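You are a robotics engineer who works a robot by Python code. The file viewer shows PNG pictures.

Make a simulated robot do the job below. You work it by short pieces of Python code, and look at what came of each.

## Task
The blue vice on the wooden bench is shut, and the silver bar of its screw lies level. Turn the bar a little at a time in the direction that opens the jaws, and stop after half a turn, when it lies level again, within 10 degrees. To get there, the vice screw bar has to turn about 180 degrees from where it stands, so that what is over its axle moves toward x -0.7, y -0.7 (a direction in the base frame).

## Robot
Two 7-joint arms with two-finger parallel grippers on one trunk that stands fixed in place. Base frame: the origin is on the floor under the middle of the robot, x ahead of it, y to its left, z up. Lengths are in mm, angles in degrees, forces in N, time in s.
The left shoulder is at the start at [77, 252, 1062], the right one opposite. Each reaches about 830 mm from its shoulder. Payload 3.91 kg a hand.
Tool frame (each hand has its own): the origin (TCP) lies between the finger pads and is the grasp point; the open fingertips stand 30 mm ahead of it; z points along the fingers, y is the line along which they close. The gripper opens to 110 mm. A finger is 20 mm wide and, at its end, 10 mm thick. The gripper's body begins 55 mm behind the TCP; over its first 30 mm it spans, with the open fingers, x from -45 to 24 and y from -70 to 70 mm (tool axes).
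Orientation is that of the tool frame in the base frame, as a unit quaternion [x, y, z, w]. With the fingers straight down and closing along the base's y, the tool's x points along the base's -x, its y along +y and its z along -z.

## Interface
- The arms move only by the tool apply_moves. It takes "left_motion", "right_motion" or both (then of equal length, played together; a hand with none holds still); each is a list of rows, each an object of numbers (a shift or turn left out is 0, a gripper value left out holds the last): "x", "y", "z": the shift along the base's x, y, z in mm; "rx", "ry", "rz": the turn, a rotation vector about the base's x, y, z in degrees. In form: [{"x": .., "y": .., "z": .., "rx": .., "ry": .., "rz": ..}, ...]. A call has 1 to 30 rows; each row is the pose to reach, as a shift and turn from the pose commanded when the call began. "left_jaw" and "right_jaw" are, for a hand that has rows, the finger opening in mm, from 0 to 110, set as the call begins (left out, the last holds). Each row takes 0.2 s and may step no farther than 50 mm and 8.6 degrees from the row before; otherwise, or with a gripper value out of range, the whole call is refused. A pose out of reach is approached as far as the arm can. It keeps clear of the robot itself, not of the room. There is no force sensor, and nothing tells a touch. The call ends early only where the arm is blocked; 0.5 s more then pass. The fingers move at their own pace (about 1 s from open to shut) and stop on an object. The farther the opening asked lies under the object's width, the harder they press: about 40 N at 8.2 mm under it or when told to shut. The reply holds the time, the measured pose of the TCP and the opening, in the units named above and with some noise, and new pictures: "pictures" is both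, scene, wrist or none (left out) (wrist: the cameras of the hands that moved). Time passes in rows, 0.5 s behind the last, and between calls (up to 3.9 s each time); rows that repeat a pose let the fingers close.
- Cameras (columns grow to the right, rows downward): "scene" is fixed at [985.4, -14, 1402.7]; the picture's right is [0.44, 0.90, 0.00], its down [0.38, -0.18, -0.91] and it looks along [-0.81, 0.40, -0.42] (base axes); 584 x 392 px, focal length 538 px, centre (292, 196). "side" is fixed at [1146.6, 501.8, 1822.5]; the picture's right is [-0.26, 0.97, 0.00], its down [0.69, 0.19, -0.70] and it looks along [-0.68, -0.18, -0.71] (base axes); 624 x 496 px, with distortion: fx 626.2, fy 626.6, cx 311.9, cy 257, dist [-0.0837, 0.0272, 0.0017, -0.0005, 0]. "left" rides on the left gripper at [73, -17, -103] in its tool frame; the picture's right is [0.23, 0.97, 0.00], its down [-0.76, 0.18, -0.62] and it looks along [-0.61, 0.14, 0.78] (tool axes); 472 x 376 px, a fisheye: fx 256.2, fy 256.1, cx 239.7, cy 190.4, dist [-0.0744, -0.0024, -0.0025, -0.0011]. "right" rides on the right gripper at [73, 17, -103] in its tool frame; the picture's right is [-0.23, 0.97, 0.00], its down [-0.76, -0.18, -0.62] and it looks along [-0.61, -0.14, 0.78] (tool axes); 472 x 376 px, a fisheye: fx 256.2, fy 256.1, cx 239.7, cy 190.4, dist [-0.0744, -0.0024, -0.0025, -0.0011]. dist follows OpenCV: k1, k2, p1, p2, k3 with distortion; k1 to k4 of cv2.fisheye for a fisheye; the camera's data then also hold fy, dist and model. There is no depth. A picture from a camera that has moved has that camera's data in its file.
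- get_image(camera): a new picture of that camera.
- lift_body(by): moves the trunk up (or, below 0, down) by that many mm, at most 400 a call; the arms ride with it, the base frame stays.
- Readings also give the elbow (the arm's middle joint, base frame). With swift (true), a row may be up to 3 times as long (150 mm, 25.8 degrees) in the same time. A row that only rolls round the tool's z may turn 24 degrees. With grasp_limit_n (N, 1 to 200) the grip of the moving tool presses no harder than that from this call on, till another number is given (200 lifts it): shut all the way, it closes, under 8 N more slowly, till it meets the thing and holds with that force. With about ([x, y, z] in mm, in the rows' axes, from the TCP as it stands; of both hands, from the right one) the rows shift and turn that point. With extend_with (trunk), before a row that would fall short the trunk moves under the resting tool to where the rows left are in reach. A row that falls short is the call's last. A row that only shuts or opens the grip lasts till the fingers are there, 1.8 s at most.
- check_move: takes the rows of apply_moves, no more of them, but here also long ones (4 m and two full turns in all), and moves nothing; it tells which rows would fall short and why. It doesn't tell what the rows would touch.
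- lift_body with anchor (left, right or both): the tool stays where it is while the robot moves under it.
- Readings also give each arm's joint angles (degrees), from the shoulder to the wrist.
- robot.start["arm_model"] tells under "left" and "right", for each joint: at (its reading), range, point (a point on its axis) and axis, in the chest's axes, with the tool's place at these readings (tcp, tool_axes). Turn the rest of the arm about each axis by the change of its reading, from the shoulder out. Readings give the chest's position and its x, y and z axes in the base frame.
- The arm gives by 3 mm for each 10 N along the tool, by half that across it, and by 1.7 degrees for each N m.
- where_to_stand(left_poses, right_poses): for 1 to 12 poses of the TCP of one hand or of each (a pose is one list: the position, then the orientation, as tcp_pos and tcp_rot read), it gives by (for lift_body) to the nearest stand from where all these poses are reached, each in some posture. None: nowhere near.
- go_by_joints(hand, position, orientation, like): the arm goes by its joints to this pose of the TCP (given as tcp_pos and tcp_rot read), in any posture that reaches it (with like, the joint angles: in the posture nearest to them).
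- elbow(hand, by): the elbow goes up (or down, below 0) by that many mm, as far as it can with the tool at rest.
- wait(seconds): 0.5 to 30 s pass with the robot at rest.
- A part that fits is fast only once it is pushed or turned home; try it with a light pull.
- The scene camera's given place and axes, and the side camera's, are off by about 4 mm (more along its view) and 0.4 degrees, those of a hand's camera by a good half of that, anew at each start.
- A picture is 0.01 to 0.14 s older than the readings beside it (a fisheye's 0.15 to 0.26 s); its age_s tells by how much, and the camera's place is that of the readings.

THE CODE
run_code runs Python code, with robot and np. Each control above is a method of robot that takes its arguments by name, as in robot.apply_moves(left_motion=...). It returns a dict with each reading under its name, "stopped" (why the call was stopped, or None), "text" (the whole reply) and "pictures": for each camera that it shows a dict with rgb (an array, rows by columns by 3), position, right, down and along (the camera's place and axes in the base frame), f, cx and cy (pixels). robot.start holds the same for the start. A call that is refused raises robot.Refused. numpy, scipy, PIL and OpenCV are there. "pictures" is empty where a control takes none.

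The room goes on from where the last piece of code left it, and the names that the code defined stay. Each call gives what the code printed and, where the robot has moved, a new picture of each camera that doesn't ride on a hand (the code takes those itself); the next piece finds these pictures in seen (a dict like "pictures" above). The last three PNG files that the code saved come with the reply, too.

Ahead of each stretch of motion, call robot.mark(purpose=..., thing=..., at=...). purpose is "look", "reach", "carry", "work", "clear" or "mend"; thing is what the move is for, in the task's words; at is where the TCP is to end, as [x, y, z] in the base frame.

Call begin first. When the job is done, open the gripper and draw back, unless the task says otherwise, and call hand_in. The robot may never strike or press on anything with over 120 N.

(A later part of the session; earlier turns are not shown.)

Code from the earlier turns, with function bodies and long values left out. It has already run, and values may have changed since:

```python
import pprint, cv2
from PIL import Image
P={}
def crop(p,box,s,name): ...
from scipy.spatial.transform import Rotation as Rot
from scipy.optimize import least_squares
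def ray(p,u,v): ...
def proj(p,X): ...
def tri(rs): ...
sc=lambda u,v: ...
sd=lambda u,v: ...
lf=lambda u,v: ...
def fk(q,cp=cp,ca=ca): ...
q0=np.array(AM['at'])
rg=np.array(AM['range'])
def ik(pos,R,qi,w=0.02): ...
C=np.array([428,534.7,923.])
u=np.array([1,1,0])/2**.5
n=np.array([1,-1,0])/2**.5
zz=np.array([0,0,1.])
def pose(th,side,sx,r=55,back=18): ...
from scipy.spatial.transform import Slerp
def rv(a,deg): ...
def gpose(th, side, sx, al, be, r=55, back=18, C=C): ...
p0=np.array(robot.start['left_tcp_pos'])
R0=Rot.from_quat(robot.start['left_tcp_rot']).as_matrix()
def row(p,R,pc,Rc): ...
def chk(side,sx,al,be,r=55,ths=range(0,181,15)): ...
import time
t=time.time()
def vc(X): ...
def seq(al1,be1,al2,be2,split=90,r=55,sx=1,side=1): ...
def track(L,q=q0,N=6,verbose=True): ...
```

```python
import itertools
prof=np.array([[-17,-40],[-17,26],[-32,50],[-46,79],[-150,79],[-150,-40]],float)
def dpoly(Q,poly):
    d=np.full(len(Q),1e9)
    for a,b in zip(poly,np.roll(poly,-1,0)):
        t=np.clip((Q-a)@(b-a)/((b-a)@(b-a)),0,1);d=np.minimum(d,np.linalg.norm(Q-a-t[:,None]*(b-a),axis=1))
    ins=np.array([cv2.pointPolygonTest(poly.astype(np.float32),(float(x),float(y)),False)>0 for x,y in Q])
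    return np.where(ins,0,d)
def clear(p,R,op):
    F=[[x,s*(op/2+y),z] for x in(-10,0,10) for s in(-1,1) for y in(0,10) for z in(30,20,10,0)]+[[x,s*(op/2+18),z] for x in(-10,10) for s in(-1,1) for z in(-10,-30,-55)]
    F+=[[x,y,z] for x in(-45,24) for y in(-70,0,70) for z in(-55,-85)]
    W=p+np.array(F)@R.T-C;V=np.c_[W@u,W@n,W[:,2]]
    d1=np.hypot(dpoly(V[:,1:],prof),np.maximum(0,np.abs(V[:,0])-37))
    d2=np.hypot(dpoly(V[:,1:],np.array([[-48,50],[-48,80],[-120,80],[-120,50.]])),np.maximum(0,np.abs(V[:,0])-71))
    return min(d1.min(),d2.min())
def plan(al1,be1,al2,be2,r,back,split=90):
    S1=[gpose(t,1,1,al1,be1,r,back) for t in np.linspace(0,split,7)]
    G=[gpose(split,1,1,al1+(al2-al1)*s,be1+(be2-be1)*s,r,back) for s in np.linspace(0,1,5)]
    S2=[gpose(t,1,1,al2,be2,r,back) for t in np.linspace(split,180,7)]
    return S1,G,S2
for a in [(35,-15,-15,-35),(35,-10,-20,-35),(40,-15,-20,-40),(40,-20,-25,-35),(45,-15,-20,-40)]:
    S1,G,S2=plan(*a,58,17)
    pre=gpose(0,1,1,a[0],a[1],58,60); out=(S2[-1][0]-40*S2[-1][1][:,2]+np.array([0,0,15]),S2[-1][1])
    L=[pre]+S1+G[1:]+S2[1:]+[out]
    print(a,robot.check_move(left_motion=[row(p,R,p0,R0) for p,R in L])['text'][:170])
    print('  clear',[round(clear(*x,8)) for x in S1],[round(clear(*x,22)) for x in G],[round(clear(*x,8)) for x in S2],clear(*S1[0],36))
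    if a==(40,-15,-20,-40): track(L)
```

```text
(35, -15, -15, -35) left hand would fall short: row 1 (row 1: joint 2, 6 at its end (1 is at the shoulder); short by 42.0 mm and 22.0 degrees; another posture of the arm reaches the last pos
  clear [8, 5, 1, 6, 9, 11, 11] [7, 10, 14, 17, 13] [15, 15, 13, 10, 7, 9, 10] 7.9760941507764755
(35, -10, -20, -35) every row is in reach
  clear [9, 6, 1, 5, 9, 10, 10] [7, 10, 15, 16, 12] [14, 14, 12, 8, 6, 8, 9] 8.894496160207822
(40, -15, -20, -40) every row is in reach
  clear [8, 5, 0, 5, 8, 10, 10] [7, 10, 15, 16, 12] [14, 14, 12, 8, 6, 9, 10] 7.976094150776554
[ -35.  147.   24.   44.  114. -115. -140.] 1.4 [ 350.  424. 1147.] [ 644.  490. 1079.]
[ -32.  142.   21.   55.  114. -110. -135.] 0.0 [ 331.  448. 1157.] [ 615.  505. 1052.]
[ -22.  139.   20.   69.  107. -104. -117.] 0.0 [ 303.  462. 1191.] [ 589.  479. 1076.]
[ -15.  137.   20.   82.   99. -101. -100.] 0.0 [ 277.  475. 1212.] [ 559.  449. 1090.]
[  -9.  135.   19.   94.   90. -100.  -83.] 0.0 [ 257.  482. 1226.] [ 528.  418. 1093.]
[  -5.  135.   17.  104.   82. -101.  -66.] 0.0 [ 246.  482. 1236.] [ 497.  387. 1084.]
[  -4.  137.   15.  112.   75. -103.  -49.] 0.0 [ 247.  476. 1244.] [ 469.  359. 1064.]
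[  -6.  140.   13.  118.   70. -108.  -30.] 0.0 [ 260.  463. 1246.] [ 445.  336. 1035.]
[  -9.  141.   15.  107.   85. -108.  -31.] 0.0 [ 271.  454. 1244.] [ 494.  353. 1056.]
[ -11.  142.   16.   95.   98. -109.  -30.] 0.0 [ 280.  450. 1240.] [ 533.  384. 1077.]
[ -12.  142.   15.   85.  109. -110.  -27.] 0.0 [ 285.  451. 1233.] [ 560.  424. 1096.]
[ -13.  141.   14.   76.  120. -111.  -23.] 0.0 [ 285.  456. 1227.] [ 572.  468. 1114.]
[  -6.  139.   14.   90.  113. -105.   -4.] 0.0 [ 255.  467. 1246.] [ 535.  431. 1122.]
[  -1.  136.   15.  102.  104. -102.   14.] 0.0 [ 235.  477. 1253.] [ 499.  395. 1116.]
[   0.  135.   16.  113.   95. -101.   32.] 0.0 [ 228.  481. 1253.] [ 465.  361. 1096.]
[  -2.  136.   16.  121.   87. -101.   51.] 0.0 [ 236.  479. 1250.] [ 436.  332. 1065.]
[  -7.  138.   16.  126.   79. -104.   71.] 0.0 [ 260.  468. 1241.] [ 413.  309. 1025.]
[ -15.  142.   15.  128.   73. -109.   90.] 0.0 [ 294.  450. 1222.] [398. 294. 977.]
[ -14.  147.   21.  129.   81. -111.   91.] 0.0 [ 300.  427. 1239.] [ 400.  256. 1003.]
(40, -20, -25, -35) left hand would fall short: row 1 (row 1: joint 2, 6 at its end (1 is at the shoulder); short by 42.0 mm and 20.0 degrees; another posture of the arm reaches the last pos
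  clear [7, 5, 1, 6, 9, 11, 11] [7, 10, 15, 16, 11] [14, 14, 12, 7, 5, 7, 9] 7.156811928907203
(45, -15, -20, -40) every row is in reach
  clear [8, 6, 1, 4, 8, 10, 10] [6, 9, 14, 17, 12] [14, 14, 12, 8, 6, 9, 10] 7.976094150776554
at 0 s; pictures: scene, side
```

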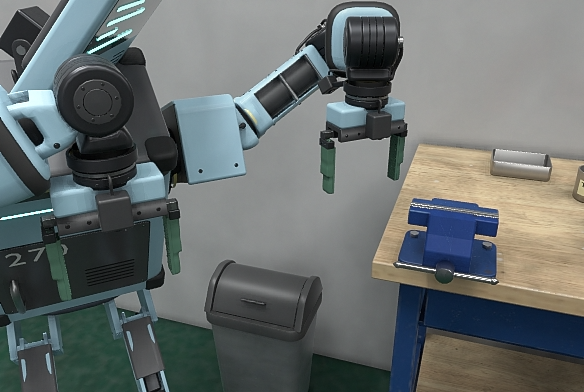

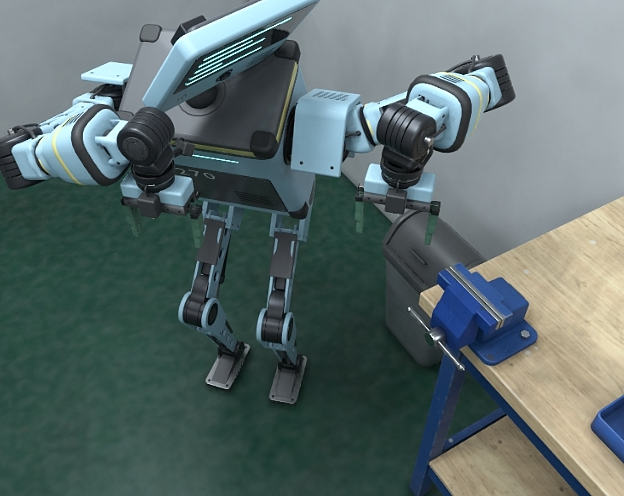

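```python
def ease(N):
    s=np.linspace(0,1,N+1)[1:]; k=0.2
    v=np.minimum(1,np.minimum((np.arange(N)+.7)/(k*N),(N-np.arange(N)-.3)/(k*N)));return np.cumsum(v)/v.sum()
for a,r_,bk in [((35,-8,-18,-38),62,19),((33,-8,-18,-38),62,20),((30,-5,-18,-38),62,19),((38,-5,-18,-38),62,20)]:
    S1,G,S2=plan(*a,r_,bk)
    pre=gpose(0,1,1,a[0],a[1],r_,55); pre=(pre[0]+np.array([0,0,5]),pre[1]);out=(S2[-1][0]-40*S2[-1][1][:,2]+np.array([0,0,15]),S2[-1][1])
    L=[pre]+S1+G[1:]+S2[1:]+[out]
    print(a,robot.check_move(left_motion=[row(p,R,p0,R0) for p,R in L])['text'][:170])
    print('  clear',[round(clear(*gpose(t,1,1,a[0],a[1],r_,bk),8)) for t in range(0,91,6)],[round(clear(*x,22)) for x in G],[round(clear(*x,8)) for x in S2],clear(*S1[0],36))
a=(35,-6,-18,-38);r_=62;bk=19
pre=gpose(0,1,1,a[0],a[1],r_,55)
sl=Slerp([0,1],Rot.from_matrix([R0,pre[1]]))
print(np.degrees(Rot.from_matrix(pre[1]@R0.T).magnitude()),pre[0])
AP=[(p0+(pre[0]-p0)*s+np.sin(np.pi*s)*(15*n+25*zz),sl(min(s,1)).as_matrix()) for s in ease(22)]
print(robot.check_move(left_motion=[row(p,R,p0,R0) for p,R in AP])['text'])
print([round(clear(*x,60)) for x in AP])
track(AP[1::2])
```

```text
(35, -8, -18, -38) every row is in reach
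  clear [14, 13, 11, 9, 7, 5, 6, 8, 9, 11, 12, 13, 14, 14, 14, 14] [11, 14, 18, 21, 16] [18, 18, 16, 12, 11, 12, 15] 13.566415202023606
(33, -8, -18, -38) every row is in reach
  clear [14, 13, 11, 9, 7, 6, 7, 9, 11, 12, 13, 14, 15, 15, 15, 15] [12, 15, 20, 22, 17] [19, 19, 17, 13, 12, 13, 16] 13.705588302983685
(30, -5, -18, -38) every row is in reach
  clear [14, 13, 12, 9, 7, 6, 6, 8, 10, 11, 13, 14, 14, 15, 15, 14] [11, 15, 19, 20, 16] [18, 18, 16, 12, 11, 12, 15] 14.07933984885829
(38, -5, -18, -38) every row is in reach
  clear [14, 13, 12, 10, 8, 6, 6, 8, 9, 11, 12, 13, 14, 14, 15, 14] [11, 14, 19, 22, 17] [19, 19, 17, 13, 12, 13, 16] 14.166495591605951
137.68849685625585 [507.59 550.92 954.37]
every row is in reach
[76, 74, 70, 65, 61, 61, 62, 63, 65, 66, 67, 66, 61, 55, 50, 44, 39, 34, 31, 29, 29, 30]
[ 49. 124.   1. 116. 129. -94.  19.] 0.0 [  50.  530. 1248.] [ 342.  437. 1282.]
[ 41. 125.   4. 110. 132. -96.   6.] 0.0 [  78.  525. 1257.] [ 376.  450. 1275.]
[ 28. 127.   9. 101. 134. -99. -12.] 0.0 [ 120.  516. 1265.] [ 424.  463. 1262.]
[  17.  130.   13.   93.  135. -104.  -30.] 0.0 [ 163.  504. 1266.] [ 470.  472. 1244.]
[   6.  134.   16.   84.  135. -108.  -47.] 0.0 [ 206.  488. 1261.] [ 512.  476. 1222.]
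[  -3.  138.   17.   77.  133. -111.  -66.] 0.0 [ 246.  470. 1251.] [ 549.  475. 1195.]
[ -12.  141.   17.   70.  128. -113.  -84.] 0.0 [ 281.  454. 1234.] [ 581.  472. 1164.]
[ -19.  144.   18.   64.  123. -114. -101.] 0.0 [ 308.  440. 1213.] [ 604.  467. 1131.]
[ -25.  146.   20.   60.  116. -113. -118.] 0.0 [ 329.  430. 1190.] [ 621.  461. 1096.]
[ -29.  147.   21.   58.  110. -111. -129.] 0.0 [ 339.  427. 1173.] [ 629.  457. 1072.]
[ -31.  146.   23.   57.  107. -110. -132.] 0.0 [ 341.  428. 1166.] [ 631.  456. 1063.]
at 0 s; pictures: scene, side
```

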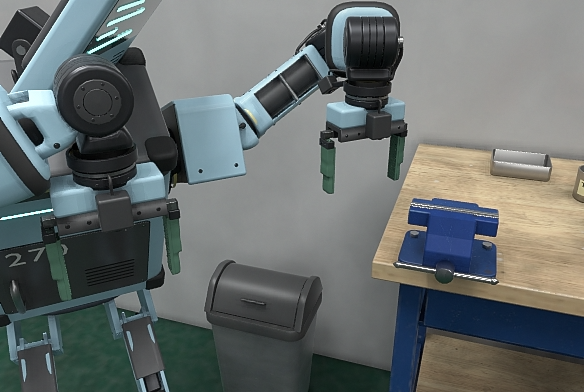

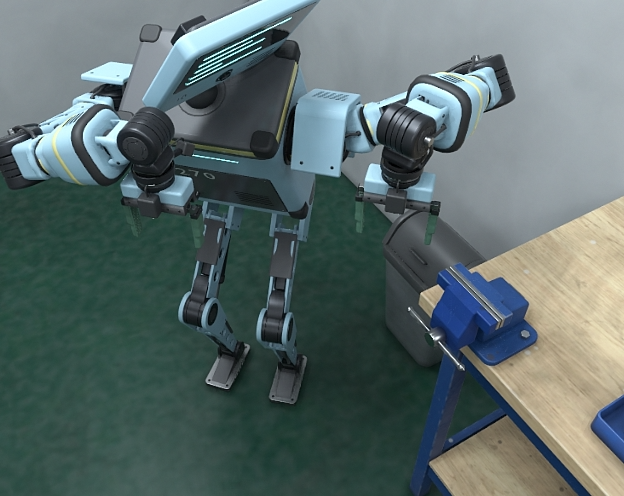

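```python
pre=gpose(0,1,1,a[0],a[1],r_,52)
sl=Slerp([0,1],Rot.from_matrix([R0,pre[1]]))
AP=[(p0+(pre[0]-p0)*s+np.sin(np.pi*s)*(6*n+12*zz),sl(min(s,1)).as_matrix()) for s in ease(22)]
print([round(clear(*x,50)) for x in AP])
cmd=[p0,R0]
def go(L,**k):
    global cmd
    r=robot.apply_moves(left_motion=[row(p,R,*cmd) for p,R in L],**k)
    cmd=list(L[-1])
    pm=np.array(r['left_tcp_pos']);Rm=Rot.from_quat(r['left_tcp_rot']).as_matrix()
    print('stopped',r['stopped'],'pos',pm,'err',pm-cmd[0],'rot err',np.degrees(Rot.from_matrix(Rm@cmd[1].T).as_rotvec()),'open',r['left_opening'],r['left_joint angles'],r['chest position'])
    return r
t=robot.check_move(left_motion=[row(p,R,p0,R0) for p,R in AP])['text'];print(t)
assert 'every row' in t
robot.mark(purpose='reach',thing='vice screw bar',at=[float(x) for x in gpose(0,1,1,a[0],a[1],r_,bk)[0]])
r1=go(AP,left_jaw=34)
L1=robot.get_image(camera='left')['pictures']['left']
crop(L1,(0,0,472,376),2,'c.png')
```

```text
[79, 76, 70, 63, 56, 52, 52, 52, 52, 52, 52, 50, 47, 42, 38, 34, 31, 27, 26, 25, 27, 28]
every row is in reach
stopped None pos [504.1 552.4 953.9] err [-1.54 -0.03  1.24] rot err [-0.13  0.25  0.11] open 34.5 [-31.3, 144.9, 24.7, 58.1, 105.4, -111.0, -131.8] [60.3, 0.5, 1073.4]
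at 5 s; pictures: scene, side, c.png
```

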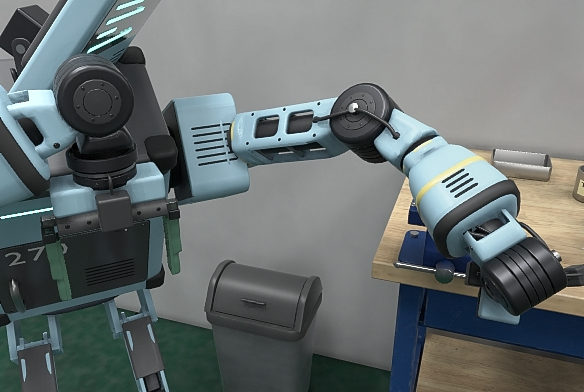

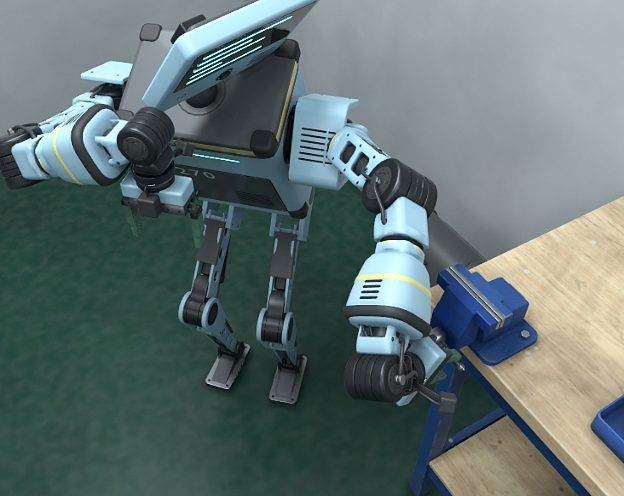

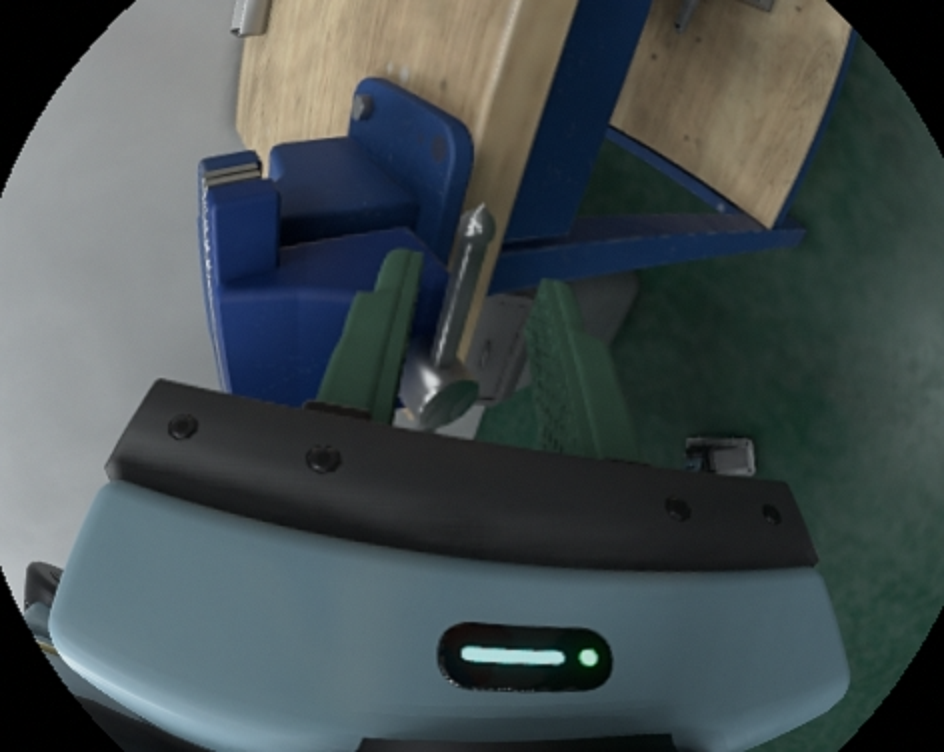

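```python
from PIL import ImageDraw
def W(a_,b_,h_,Cc=None): return (C if Cc is None else Cc)+a_*u+b_*n+h_*zz
def overlay(p,box,s,name,th=0,Cc=None,extra=[]):
    Cc=C if Cc is None else Cc
    im=Image.fromarray(p['rgb']).crop(box); im=im.resize((im.width*s,im.height*s),Image.BICUBIC);d=ImageDraw.Draw(im)
    def pl(X,col):
        q=(proj(p,np.array(X))-np.array(box[:2]))*s; d.line([tuple(x) for x in q],fill=col,width=1)
    b=rv(n,th)@u
    pl([Cc+b*t for t in np.linspace(-76,76,20)],'red')
    for t in(-76,76):
        q=(proj(p,Cc+b*t)[0]-np.array(box[:2]))*s;d.ellipse([q[0]-3,q[1]-3,q[0]+3,q[1]+3],outline='red')
    pl([W(13.5*np.cos(t),11,13.5*np.sin(t),Cc) for t in np.linspace(0,6.29,30)],'yellow')
    for s_ in(-35,35): pl([W(s_,x,y,Cc) for x,y in prof[:4]],'cyan')
    for X in extra: pl(X,'magenta')
    im.save(name)
pm=np.array(r1['left_tcp_pos']);Rm=Rot.from_quat(r1['left_tcp_rot']).as_matrix()
ex=[[pm+Rm@np.array([x,s*17,z]) for x,z in[(10,-20),(10,30),(-10,30),(-10,-20)]] for s in(-1,1)]
overlay(L1,(90,60,330,240),4,'c.png',extra=ex)
crop(L1,(180,90,280,225),7,'b.png')
```

```text
at 5 s; pictures: c.png, b.png
```

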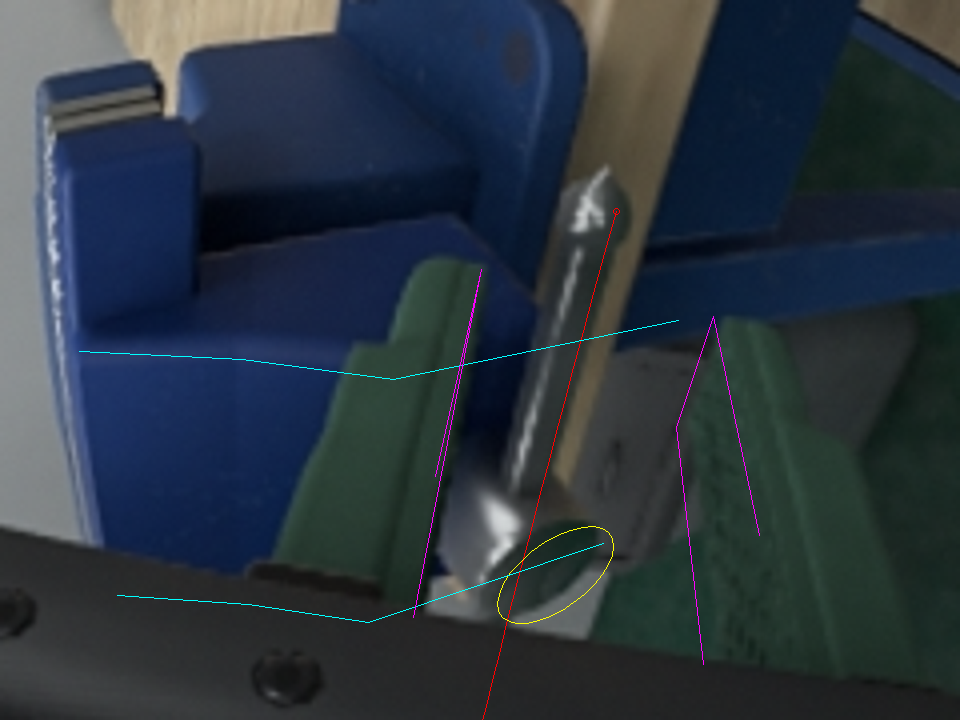

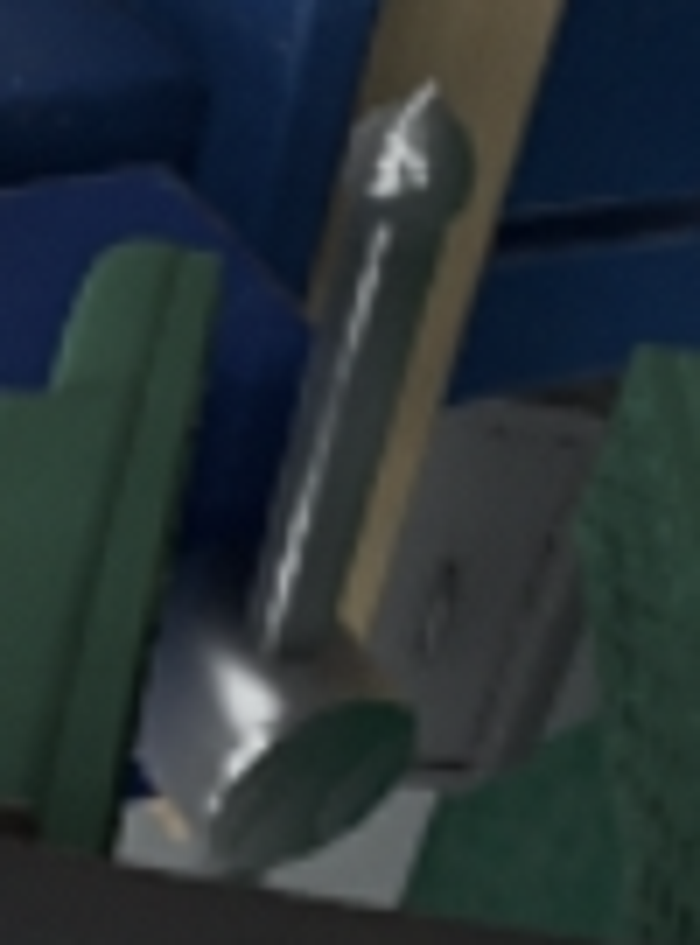

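```python
cams={'sc':P['scene'],'sd':P['side'],'l0':P['left'],'l1':L1}
S=lambda x,y:(380+x/7,180+y/7);D=lambda x,y:(395+x/6,250+y/6);H=lambda x,y:(x/2,y/2);Z=lambda x,y:(180+x/7,90+y/7);Y=lambda x,y:(90+x/4,60+y/4)
obs=[('A','sc',S(117,592)),('A','sd',D(88,357)),('A','l0',H(541,265)),('B','sc',S(803,712)),('B','sd',D(398,704)),('B','l0',H(632,422)),('B','l1',Z(410,165)),
('F','sc',S(448,672)),('F','sd',D(207,535)),('F','l1',Z(315,785)),
('bB','sc',S(750,452)),('bB','sd',D(783,502)),('bB','l1',H(360,106)),('bA','sc',S(243,372)),('bA','l0',H(759,156)),
('jA','sc',S(208,210)),('jA','sd',D(262,140)),('jB','sc',S(825,300)),('jB','sd',D(573,456)),('jB','l1',Y(62,168)),
('nA','sc',S(315,490)),('nA','sd',D(222,393)),('nA','l0',H(597,291)),('nB','sc',S(635,540)),('nB','sd',D(378,530))]
free=['bB','bA','jA','jB','nA','nB']
def pert(p,d):
    q=dict(p);Rr=Rot.from_rotvec(np.radians(d[3:])).as_matrix();q['position']=p['position']+d[:3]
    for k in('right','down','along'):q[k]=Rr@p[k]
    return q
def model(x):
    c=x[:3];uu=np.array([np.cos(np.radians(x[3])),np.sin(np.radians(x[3])),0]);nn=np.cross(uu,zz)
    M={'A':c-x[4]*uu,'B':c+x[4]*uu,'F':c+x[5]*nn}
    for i,k in enumerate(free):M[k]=x[6+3*i:9+3*i]
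    return M
def res(x):
    M=model(x);dd=x[24:].reshape(-1,6);cc={k:pert(p,dd[i]) for i,(k,p) in enumerate(cams.items())}
    r=[(proj(cc[c],M[k])[0]-uv)/0.6 for k,c,uv in obs]
    sg=np.array([[3,3,3,.3,.3,.3]]*2+[[1.3,1.3,1.3,.25,.25,.25]]*2)
    return np.r_[np.concatenate(r),(dd/sg).ravel()]
x0=np.r_[C,45,76,11,np.concatenate([tri([ray(cams[c],*uv) for kk,c,uv in obs if kk==k])[0] for k in free]),np.zeros(24)]
so=least_squares(res,x0,loss='soft_l1');x=so.x;print(x[:6]);print(x[24:].reshape(-1,6))
print(np.sqrt(np.diag(np.linalg.inv(so.jac.T@so.jac)))[:6])
print([(o[0],o[1],np.round(e*.6,1).tolist()) for o,e in zip(obs,so.fun[:2*len(obs)].reshape(-1,2))])
for k,X in model(x).items(): print(k,vc(X)-vc(x[:3]))
```

```text
[425.88 533.7  924.16  45.21  75.45  10.11]
[[-1.73  0.64 -0.71  0.01  0.06  0.19]
 [ 0.2  -0.22  1.18 -0.11  0.03 -0.05]
 [-0.29  1.23  0.37  0.23  0.01  0.09]
 [ 0.58 -1.45 -0.46 -0.03 -0.01  0.21]]
[1.53 1.83 1.62 0.39 0.52 0.89]
[('A', 'sc', [1.2, -0.0]), ('A', 'sd', [-0.2, -0.0]), ('A', 'l0', [-0.2, -0.4]), ('B', 'sc', [-0.9, -0.8]), ('B', 'sd', [-0.3, -0.0]), ('B', 'l0', [-0.1, 0.0]), ('B', 'l1', [0.3, -0.4]), ('F', 'sc', [0.1, -0.2]), ('F', 'sd', [0.4, 0.4]), ('F', 'l1', [-0.2, 0.3]), ('bB', 'sc', [-0.3, -0.1]), ('bB', 'sd', [0.1, 0.6]), ('bB', 'l1', [-0.2, 0.0]), ('bA', 'sc', [0.2, -0.1]), ('bA', 'l0', [-0.1, -0.1]), ('jA', 'sc', [0.2, 0.2]), ('jA', 'sd', [-0.0, -0.3]), ('jB', 'sc', [0.4, 0.1]), ('jB', 'sd', [0.2, -0.2]), ('jB', 'l1', [0.1, 0.2]), ('nA', 'sc', [-4.1, 8.6]), ('nA', 'sd', [-0.3, -0.3]), ('nA', 'l0', [3.3, 0.6]), ('nB', 'sc', [-0.0, -0.0]), ('nB', 'sd', [0.0, 0.0])]
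A [-75.45   0.28   0.  ]
B [75.45 -0.28  0.  ]
F [ 0.04 10.11  0.  ]
bB [  66.56 -169.26  -27.26]
bA [ -66.64 -167.7   -25.67]
jA [-69.62 -49.95  78.13]
jB [ 70.65 -51.42  77.25]
nA [-41.11 -25.01   3.74]
nB [ 36.41 -19.8   24.9 ]
at 5 s; pictures: none, as the robot has not moved
```

```python
C=np.array([426.4,534.3,924.4]); r_=61; bk=19
def gp(th,al,be,back=None): return gpose(th,1,1,al,be,r_,bk if back is None else back,C=C)
g0=gp(0,a[0],a[1])
def lin(A,B,N):
    sl=Slerp([0,1],Rot.from_matrix([A[1],B[1]]))
    return [(A[0]+(B[0]-A[0])*s,sl(min(s,1)).as_matrix()) for s in ease(N)]
robot.mark(purpose='reach',thing='vice screw bar',at=[float(x) for x in g0[0]])
r2=go(lin(cmd,g0,5),left_jaw=26)
L2=robot.get_image(camera='left')['pictures']['left']
overlay(L2,(90,60,330,240),4,'c.png')
```

```text
stopped None pos [481.5 565.8 933.7] err [-0.38 -2.09 -1.54] rot err [-0.13  0.25  0.11] open 26.5 [-29.5, 140.9, 23.3, 64.5, 103.9, -108.4, -128.7] [60.3, 0.6, 1073.4]
at 6 s; pictures: scene, side, c.png
```

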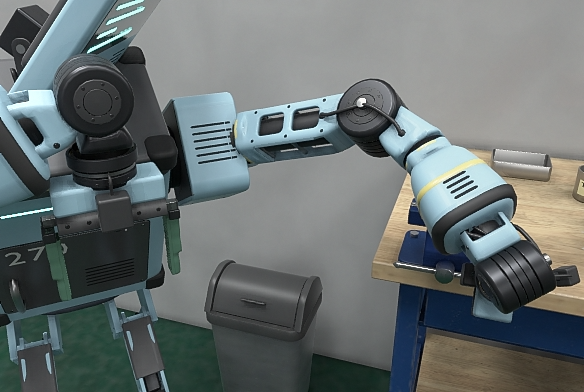

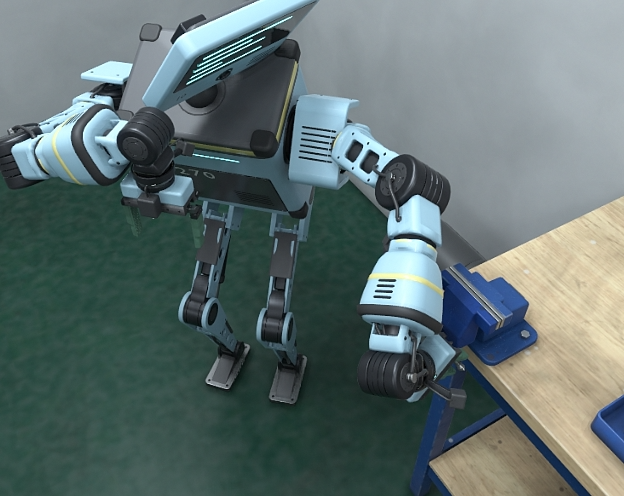

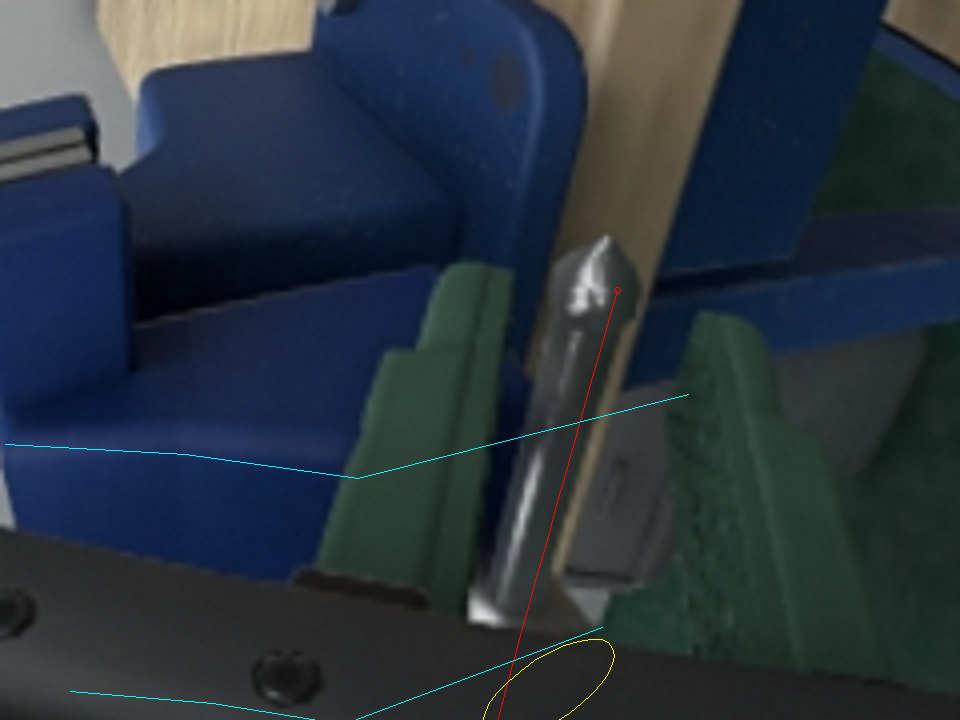

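```python
ps=[robot.get_image(camera='left')['pictures']['left'] for i in range(6)]
print(np.array([p['position'] for p in ps]))
def camat(p,R):
    q=dict(L2);q['position']=p+R@np.array([73,-17,-103.])
    Rm=Rot.from_quat(r2['left_tcp_rot']).as_matrix()
    for k in('right','down','along'):q[k]=R@Rm.T@L2[k]
    return q
cc=camat(*cmd);print(cc['position'],L2['position'])
cc['rgb']=ps[-1]['rgb']
ex=[[cmd[0]+cmd[1]@np.array([x,s*13.2,z]) for x,z in[(10,-20),(10,30),(-10,30),(-10,-20)]] for s in(-1,1)]
overlay(cc,(150,90,310,230),6,'c.png',extra=ex)
```

```text
[[ 588.7  576.7 1002.6]
 [ 588.7  576.7 1002.6]
 [ 588.7  576.7 1002.6]
 [ 588.7  576.7 1002.6]
 [ 588.7  576.7 1002.6]
 [ 588.7  576.7 1002.6]]
[ 588.85  578.82 1003.54] [ 588.7  576.7 1002.6]
at 6 s; pictures: c.png
```

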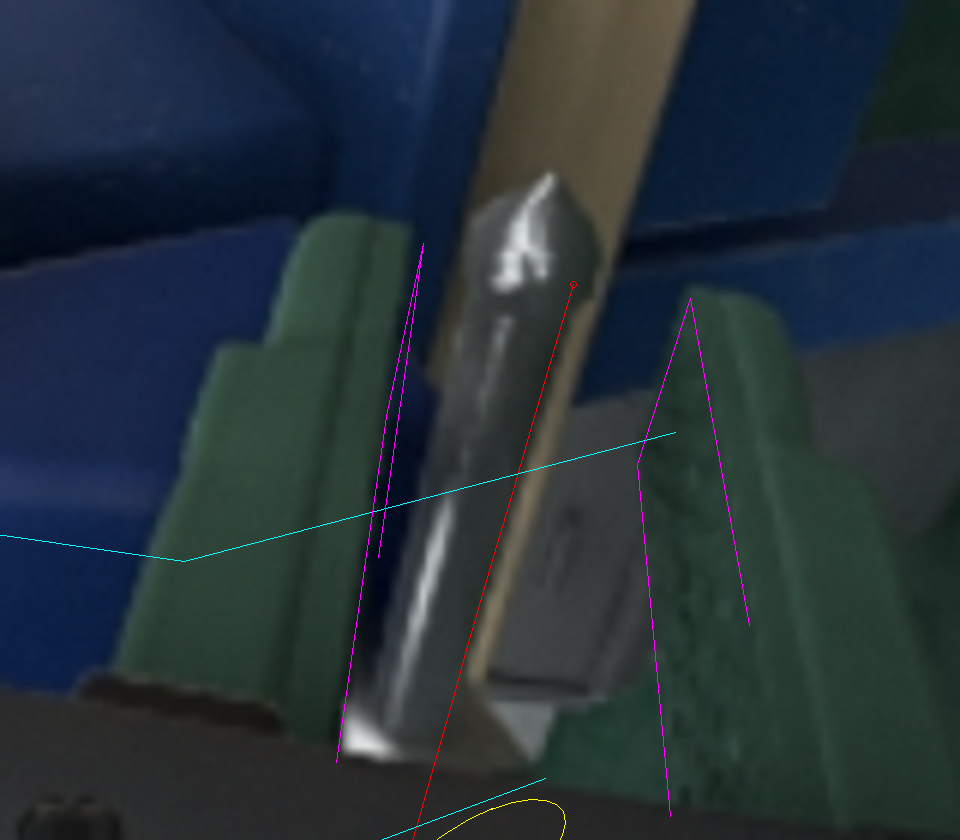

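```python
crop(L2,(90,60,330,240),4,'b.png')
V6=lambda x,y:(150+x/6,90+y/6)
def tp(r): return np.array(r['left_tcp_pos']),Rot.from_quat(r['left_tcp_rot']).as_matrix()
poses={'l0':(p0,R0),'l1':((tp(r1)[0]+pre[0])/2,tp(r1)[1]),'l2':((tp(r2)[0]+cmd[0])/2,tp(r2)[1])}
obs2=[o for o in obs if o[0]!='nA']+[('B','l2',V6(532,252)),('jB','l1',Y(62,168))][:1]
tips=[('l2',[10,-13.25,30],V6(412,228)),('l2',[10,13.25,30],V6(692,288)),('l1',[10,-17.25,30],Z(222,255)),('l1',[10,17.25,30],Z(637,347)),('l0',[10,-55,30],H(300,234))]
def camsfrom(x):
    cc={'sc':pert(P['scene'],x[24:30]),'sd':pert(P['side'],x[30:36])};m=x[36:42];TP={}
    for i,k in enumerate(poses):
        p,R=poses[k];p=p+x[42+3*i:45+3*i];TP[k]=(p,R)
        cc[k]=pert(camat(p,R),np.r_[R@m[:3],R@m[3:]])
    return cc,TP
def res2(x):
    M=model(x);cc,TP=camsfrom(x)
    r=[(proj(cc[c],M[k])[0]-uv)/0.6 for k,c,uv in obs2]+[(proj(cc[c],TP[c][0]+TP[c][1]@np.array(t))[0]-uv)/np.array([1,2.]) for c,t,uv in tips]
    sg=np.array([3,3,3,.3,.3,.3]*2+[1.8,1.8,1.8,.25,.25,.25]+[1.0]*9)
    return np.r_[np.concatenate(r),x[24:]/sg,(x[18:21]-x0[18:21])]
so=least_squares(res2,np.r_[x0[:24],np.zeros(27)],loss='soft_l1');x=so.x;print(x[:6]);print(x[24:42].reshape(-1,6),x[42:].reshape(-1,3))
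print(np.sqrt(np.diag(np.linalg.inv(so.jac.T@so.jac)))[:6])
print(so.fun[:2*len(obs2)+10].reshape(-1,2).T)
cc,TP=camsfrom(x);M=model(x)
print('bar B, middle in tool frame',TP['l2'][1].T@(M['B']-TP['l2'][0]),TP['l2'][1].T@(x[:3]-TP['l2'][0]), 'model',cmd[1].T@(C+75.5*u-cmd[0]),cmd[1].T@(C-cmd[0]))
```

```text
[427.25 534.99 926.16  45.28  75.44   9.97]
[[-1.6   1.96 -0.18  0.07  0.09  0.11]
 [ 0.18  0.04  1.3  -0.06  0.03 -0.1 ]
 [-0.6   0.74 -0.7  -0.1  -0.13 -0.09]] [[-0.27  0.66  0.25]
 [ 0.15 -0.53  0.06]
 [ 0.27 -0.28 -0.45]]
[1.19 0.87 1.11 0.4  0.49 0.84]
[[ 1.46 -0.65  0.07 -1.79 -0.47  0.39  0.45 -0.11  0.49 -0.39 -0.47  0.19
  -0.31 -0.21  0.12  0.32 -0.08  0.66  0.42  0.17 -0.02  0.    0.17  0.45
  -1.66  0.58 -0.83 -0.09]
 [ 0.25 -0.23 -0.33 -1.11 -0.12  0.32 -0.55 -0.16  0.5   0.47 -0.03  0.99
   0.07  0.12  0.11  0.45 -0.66  0.18 -0.36  0.33 -0.03  0.03  0.05  0.09
  -0.28  0.23 -0.32 -0.12]]
bar B, middle in tool frame [16.31 -3.17 16.54] [-58.71  -2.74  24.44] model [14.42  0.   17.48] [-60.67   0.    25.38]
at 6 s; pictures: b.png
```

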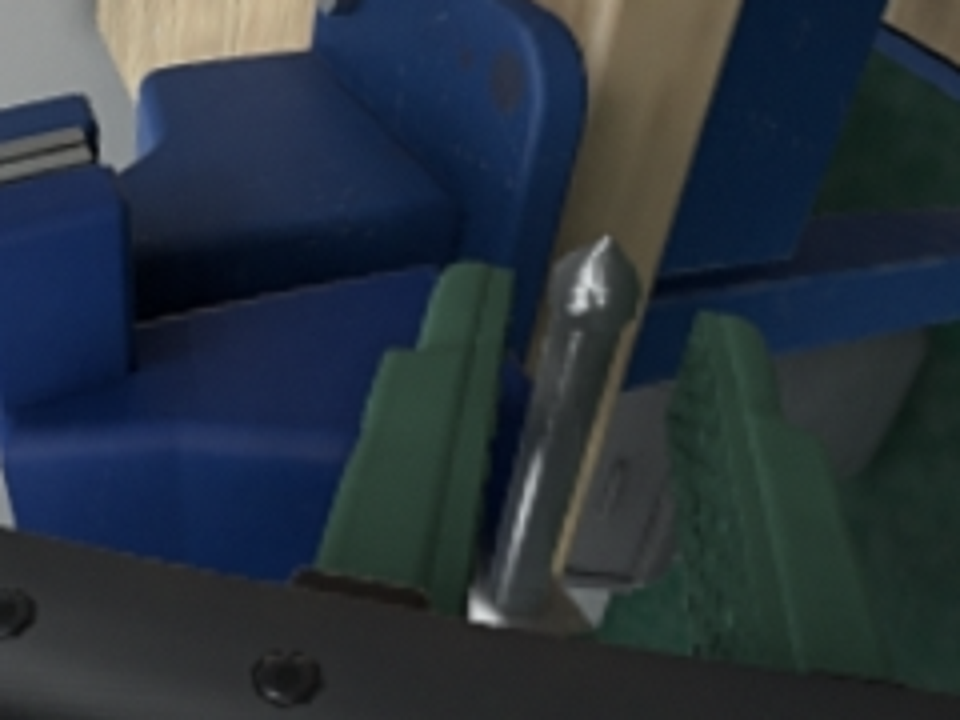

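```python
C=np.array([427.2,535.5,926.6])
g0=gp(0,a[0],a[1])
robot.mark(purpose='reach',thing='vice screw bar',at=[float(x) for x in g0[0]])
r3=go([g0,g0],left_jaw=0)
L3=robot.get_image(camera='left')['pictures']['left']
crop(L3,(90,60,330,240),4,'b.png')
if 3.5<r3['left_opening']<13:
    robot.mark(purpose='work',thing='vice screw bar',at=[float(x) for x in gp(30,a[0],a[1])[0]])
    r4=go([gp(30*s,a[0],a[1]) for s in ease(8)])
    L4=robot.get_image(camera='left')['pictures']['left']
    overlay(L4,(90,60,330,240),4,'c.png',th=30)
    overlay(robot.get_image(camera='scene')['pictures']['scene'],(380,200,520,320),7,'a.png',th=30)
```

```text
stopped None pos [479.7 568.9 936.9] err [-2.98 -0.19 -0.54] rot err [-0.16  0.07  0.18] open 9.5 [-29.1, 140.7, 23.1, 64.7, 103.7, -108.6, -128.8] [60.1, 0.4, 1073.4]
stopped None pos [471.3 558.7 964.8] err [-1.58 -0.59 -2.68] rot err [-0.32  0.01  0.22] open 9.5 [-15.6, 138.9, 18.5, 86.2, 92.6, -102.3, -96.0] [60.3, 0.5, 1073.4]
at 9 s; pictures: scene, side, b.png, c.png, a.png
```

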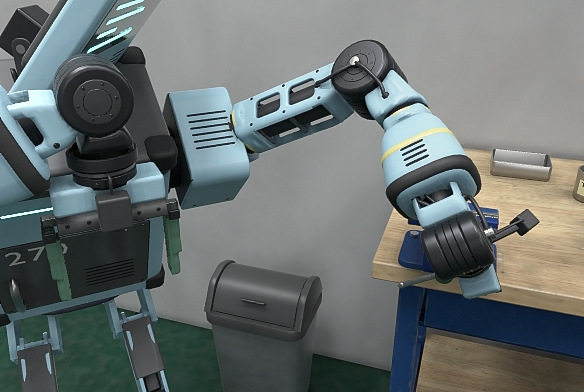

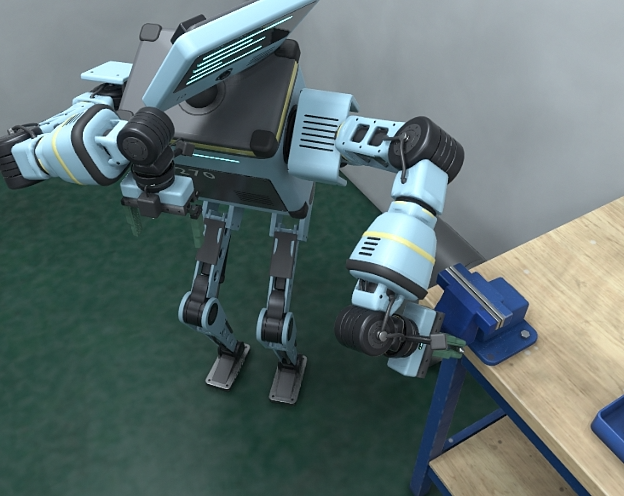

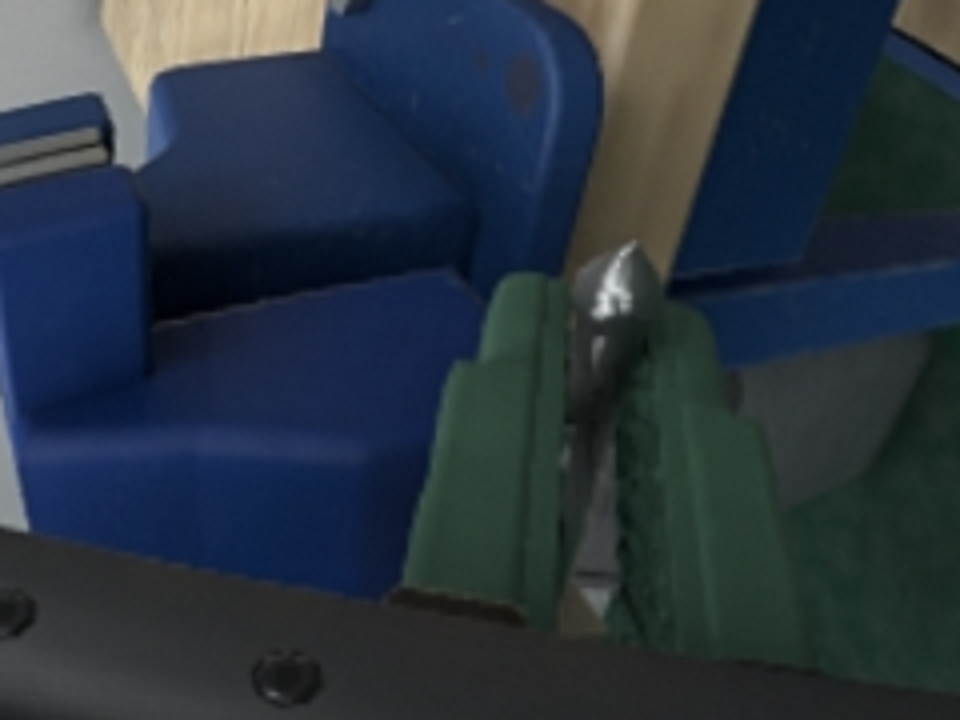

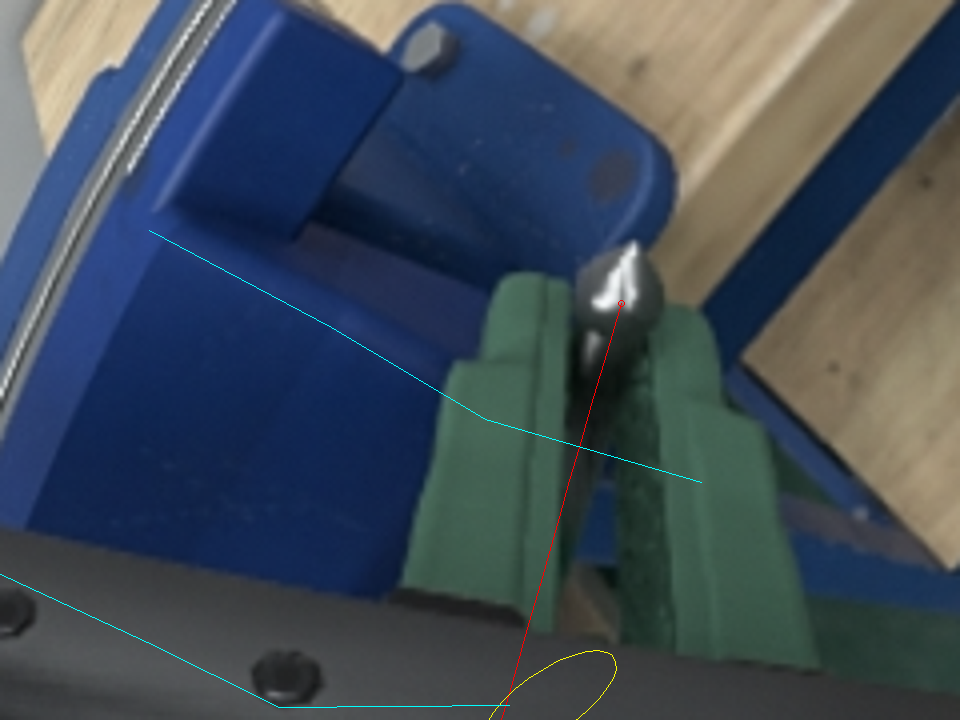

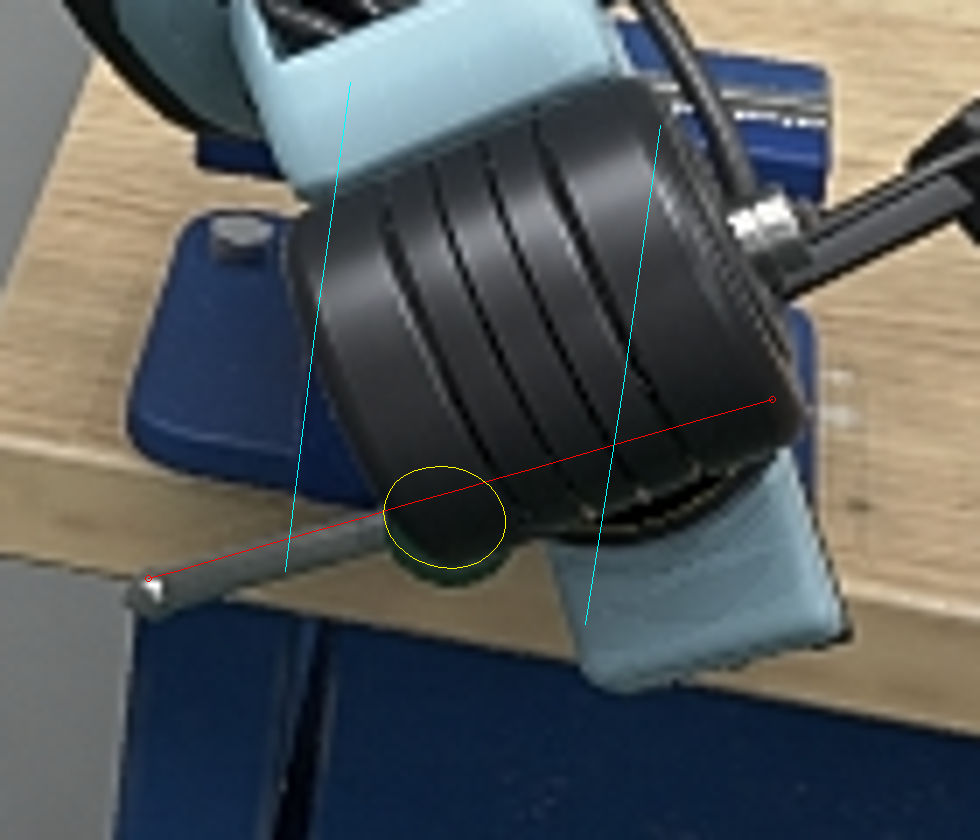

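```python
S1=[gp(30+60*s,a[0],a[1]) for s in ease(14)]
def regrip(th,N,a1,a2): return [gp(th,a1[0]+(a2[0]-a1[0])*s,a1[1]+(a2[1]-a1[1])*s) for s in ease(N)]
G=regrip(90,11,a[:2],a[2:])
S2=[gp(90+90*s,a[2],a[3]) for s in ease(20)]
t=robot.check_move(left_motion=[row(p,R,*cmd) for p,R in S1[1::2]+G[::2]+S2[1::2]])['text'];print(t)
assert 'every row' in t
robot.mark(purpose='work',thing='vice screw bar',at=[float(x) for x in S1[-1][0]])
r5=go(S1)
L5=robot.get_image(camera='left')['pictures']['left']
overlay(L5,(90,60,330,240),4,'c.png',th=90)
overlay(robot.get_image(camera='scene')['pictures']['scene'],(380,200,520,320),7,'a.png',th=90)
```

```text
every row is in reach
stopped None pos [430.2 516.5 987.2] err [-0.28 -0.39 -2.39] rot err [-0.06 -0.41 -0.1 ] open 9.5 [-12.1, 144.3, 12.8, 114.5, 72.6, -113.4, -25.8] [60.5, -0.3, 1072.4]
at 12 s; pictures: scene, side, c.png, a.png
```

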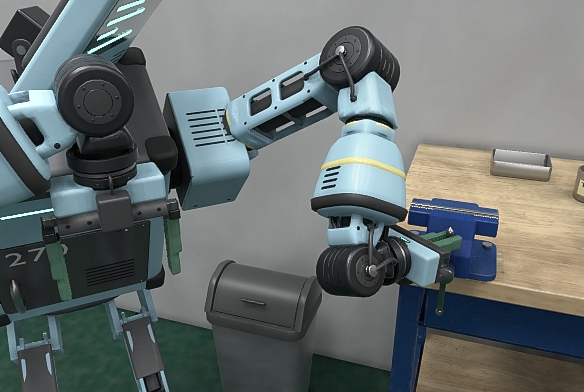

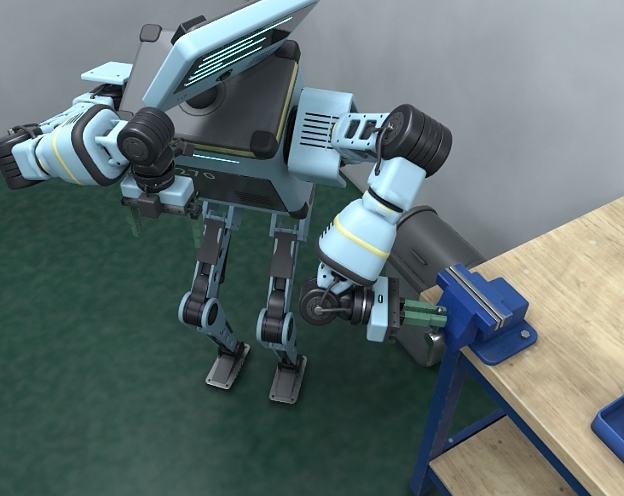

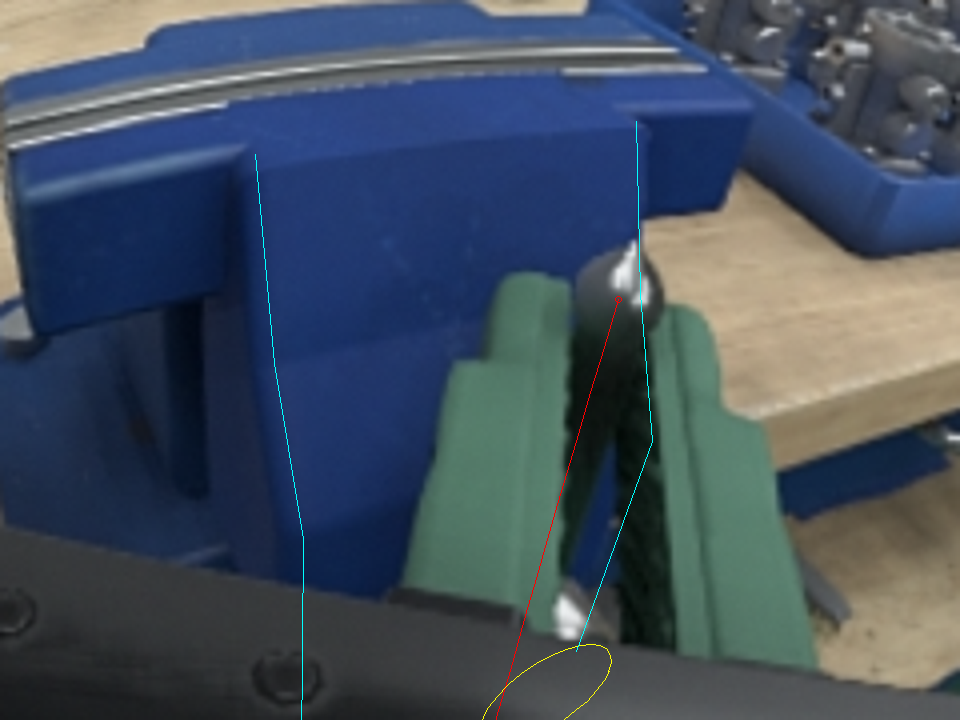

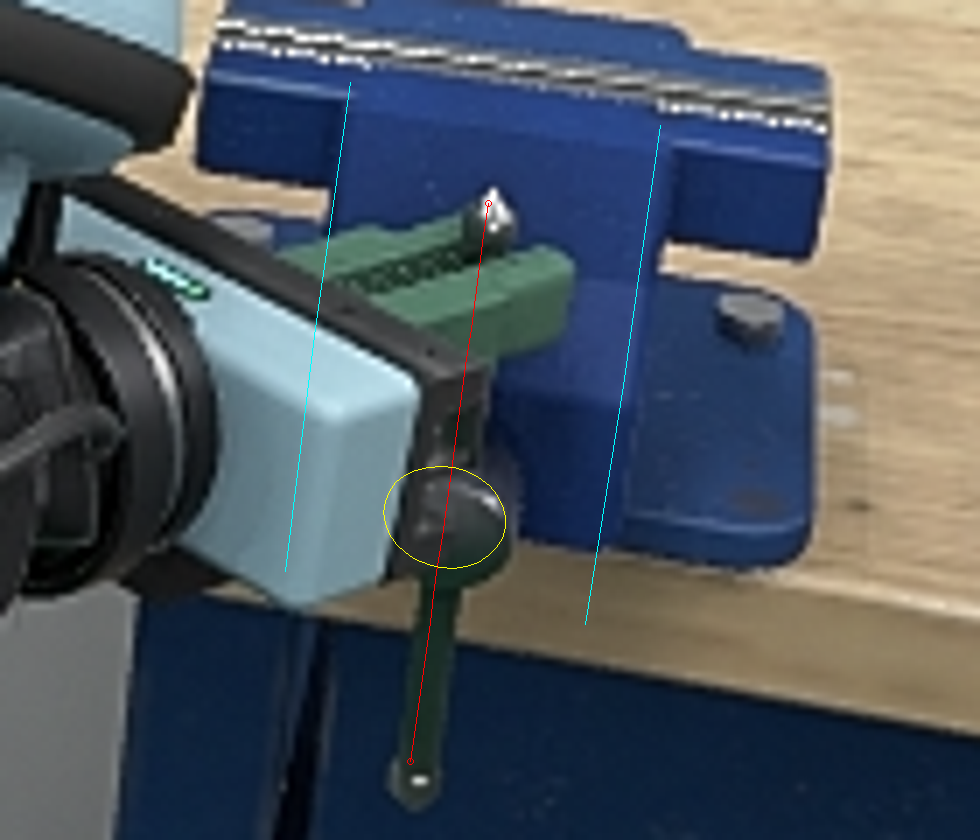

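```python
C=C+1.0*n-0.5*zz
def gp2(th,al=a[2],be=a[3],r=58,back=19): return gpose(th,1,1,al,be,r,back,C=C)
G=[gp2(90,a[0]+(a[2]-a[0])*s,a[1]+(a[3]-a[1])*s,61-3*s) for s in ease(11)]
S2=[gp2(90+90*s) for s in ease(20)]
print([round(clear(*x,24)) for x in G],[round(clear(*x,9.5)) for x in S2])
t=robot.check_move(left_motion=[row(p,R,*cmd) for p,R in G+S2[1::2]])['text'];print(t)
assert 'every row' in t
robot.mark(purpose='reach',thing='vice screw bar',at=[float(x) for x in G[-1][0]])
r6=go([tuple(cmd)]+G,left_jaw=24)
L6=robot.get_image(camera='left')['pictures']['left']
overlay(L6,(90,60,330,240),4,'c.png',th=90)
```

```text
[10, 11, 12, 14, 16, 18, 20, 19, 16, 15, 14] [16, 16, 16, 16, 16, 16, 15, 13, 12, 11, 9, 9, 8, 8, 9, 10, 11, 11, 12, 12]
every row is in reach
stopped None pos [441.3 527.  994.6] err [ 0.05 -1.   -1.2 ] rot err [0.02 0.07 0.11] open 23.9 [-14.9, 138.3, 20.1, 76.1, 114.0, -115.5, -21.7] [60.5, 0.2, 1072.7]
at 15 s; pictures: scene, side, c.png
```

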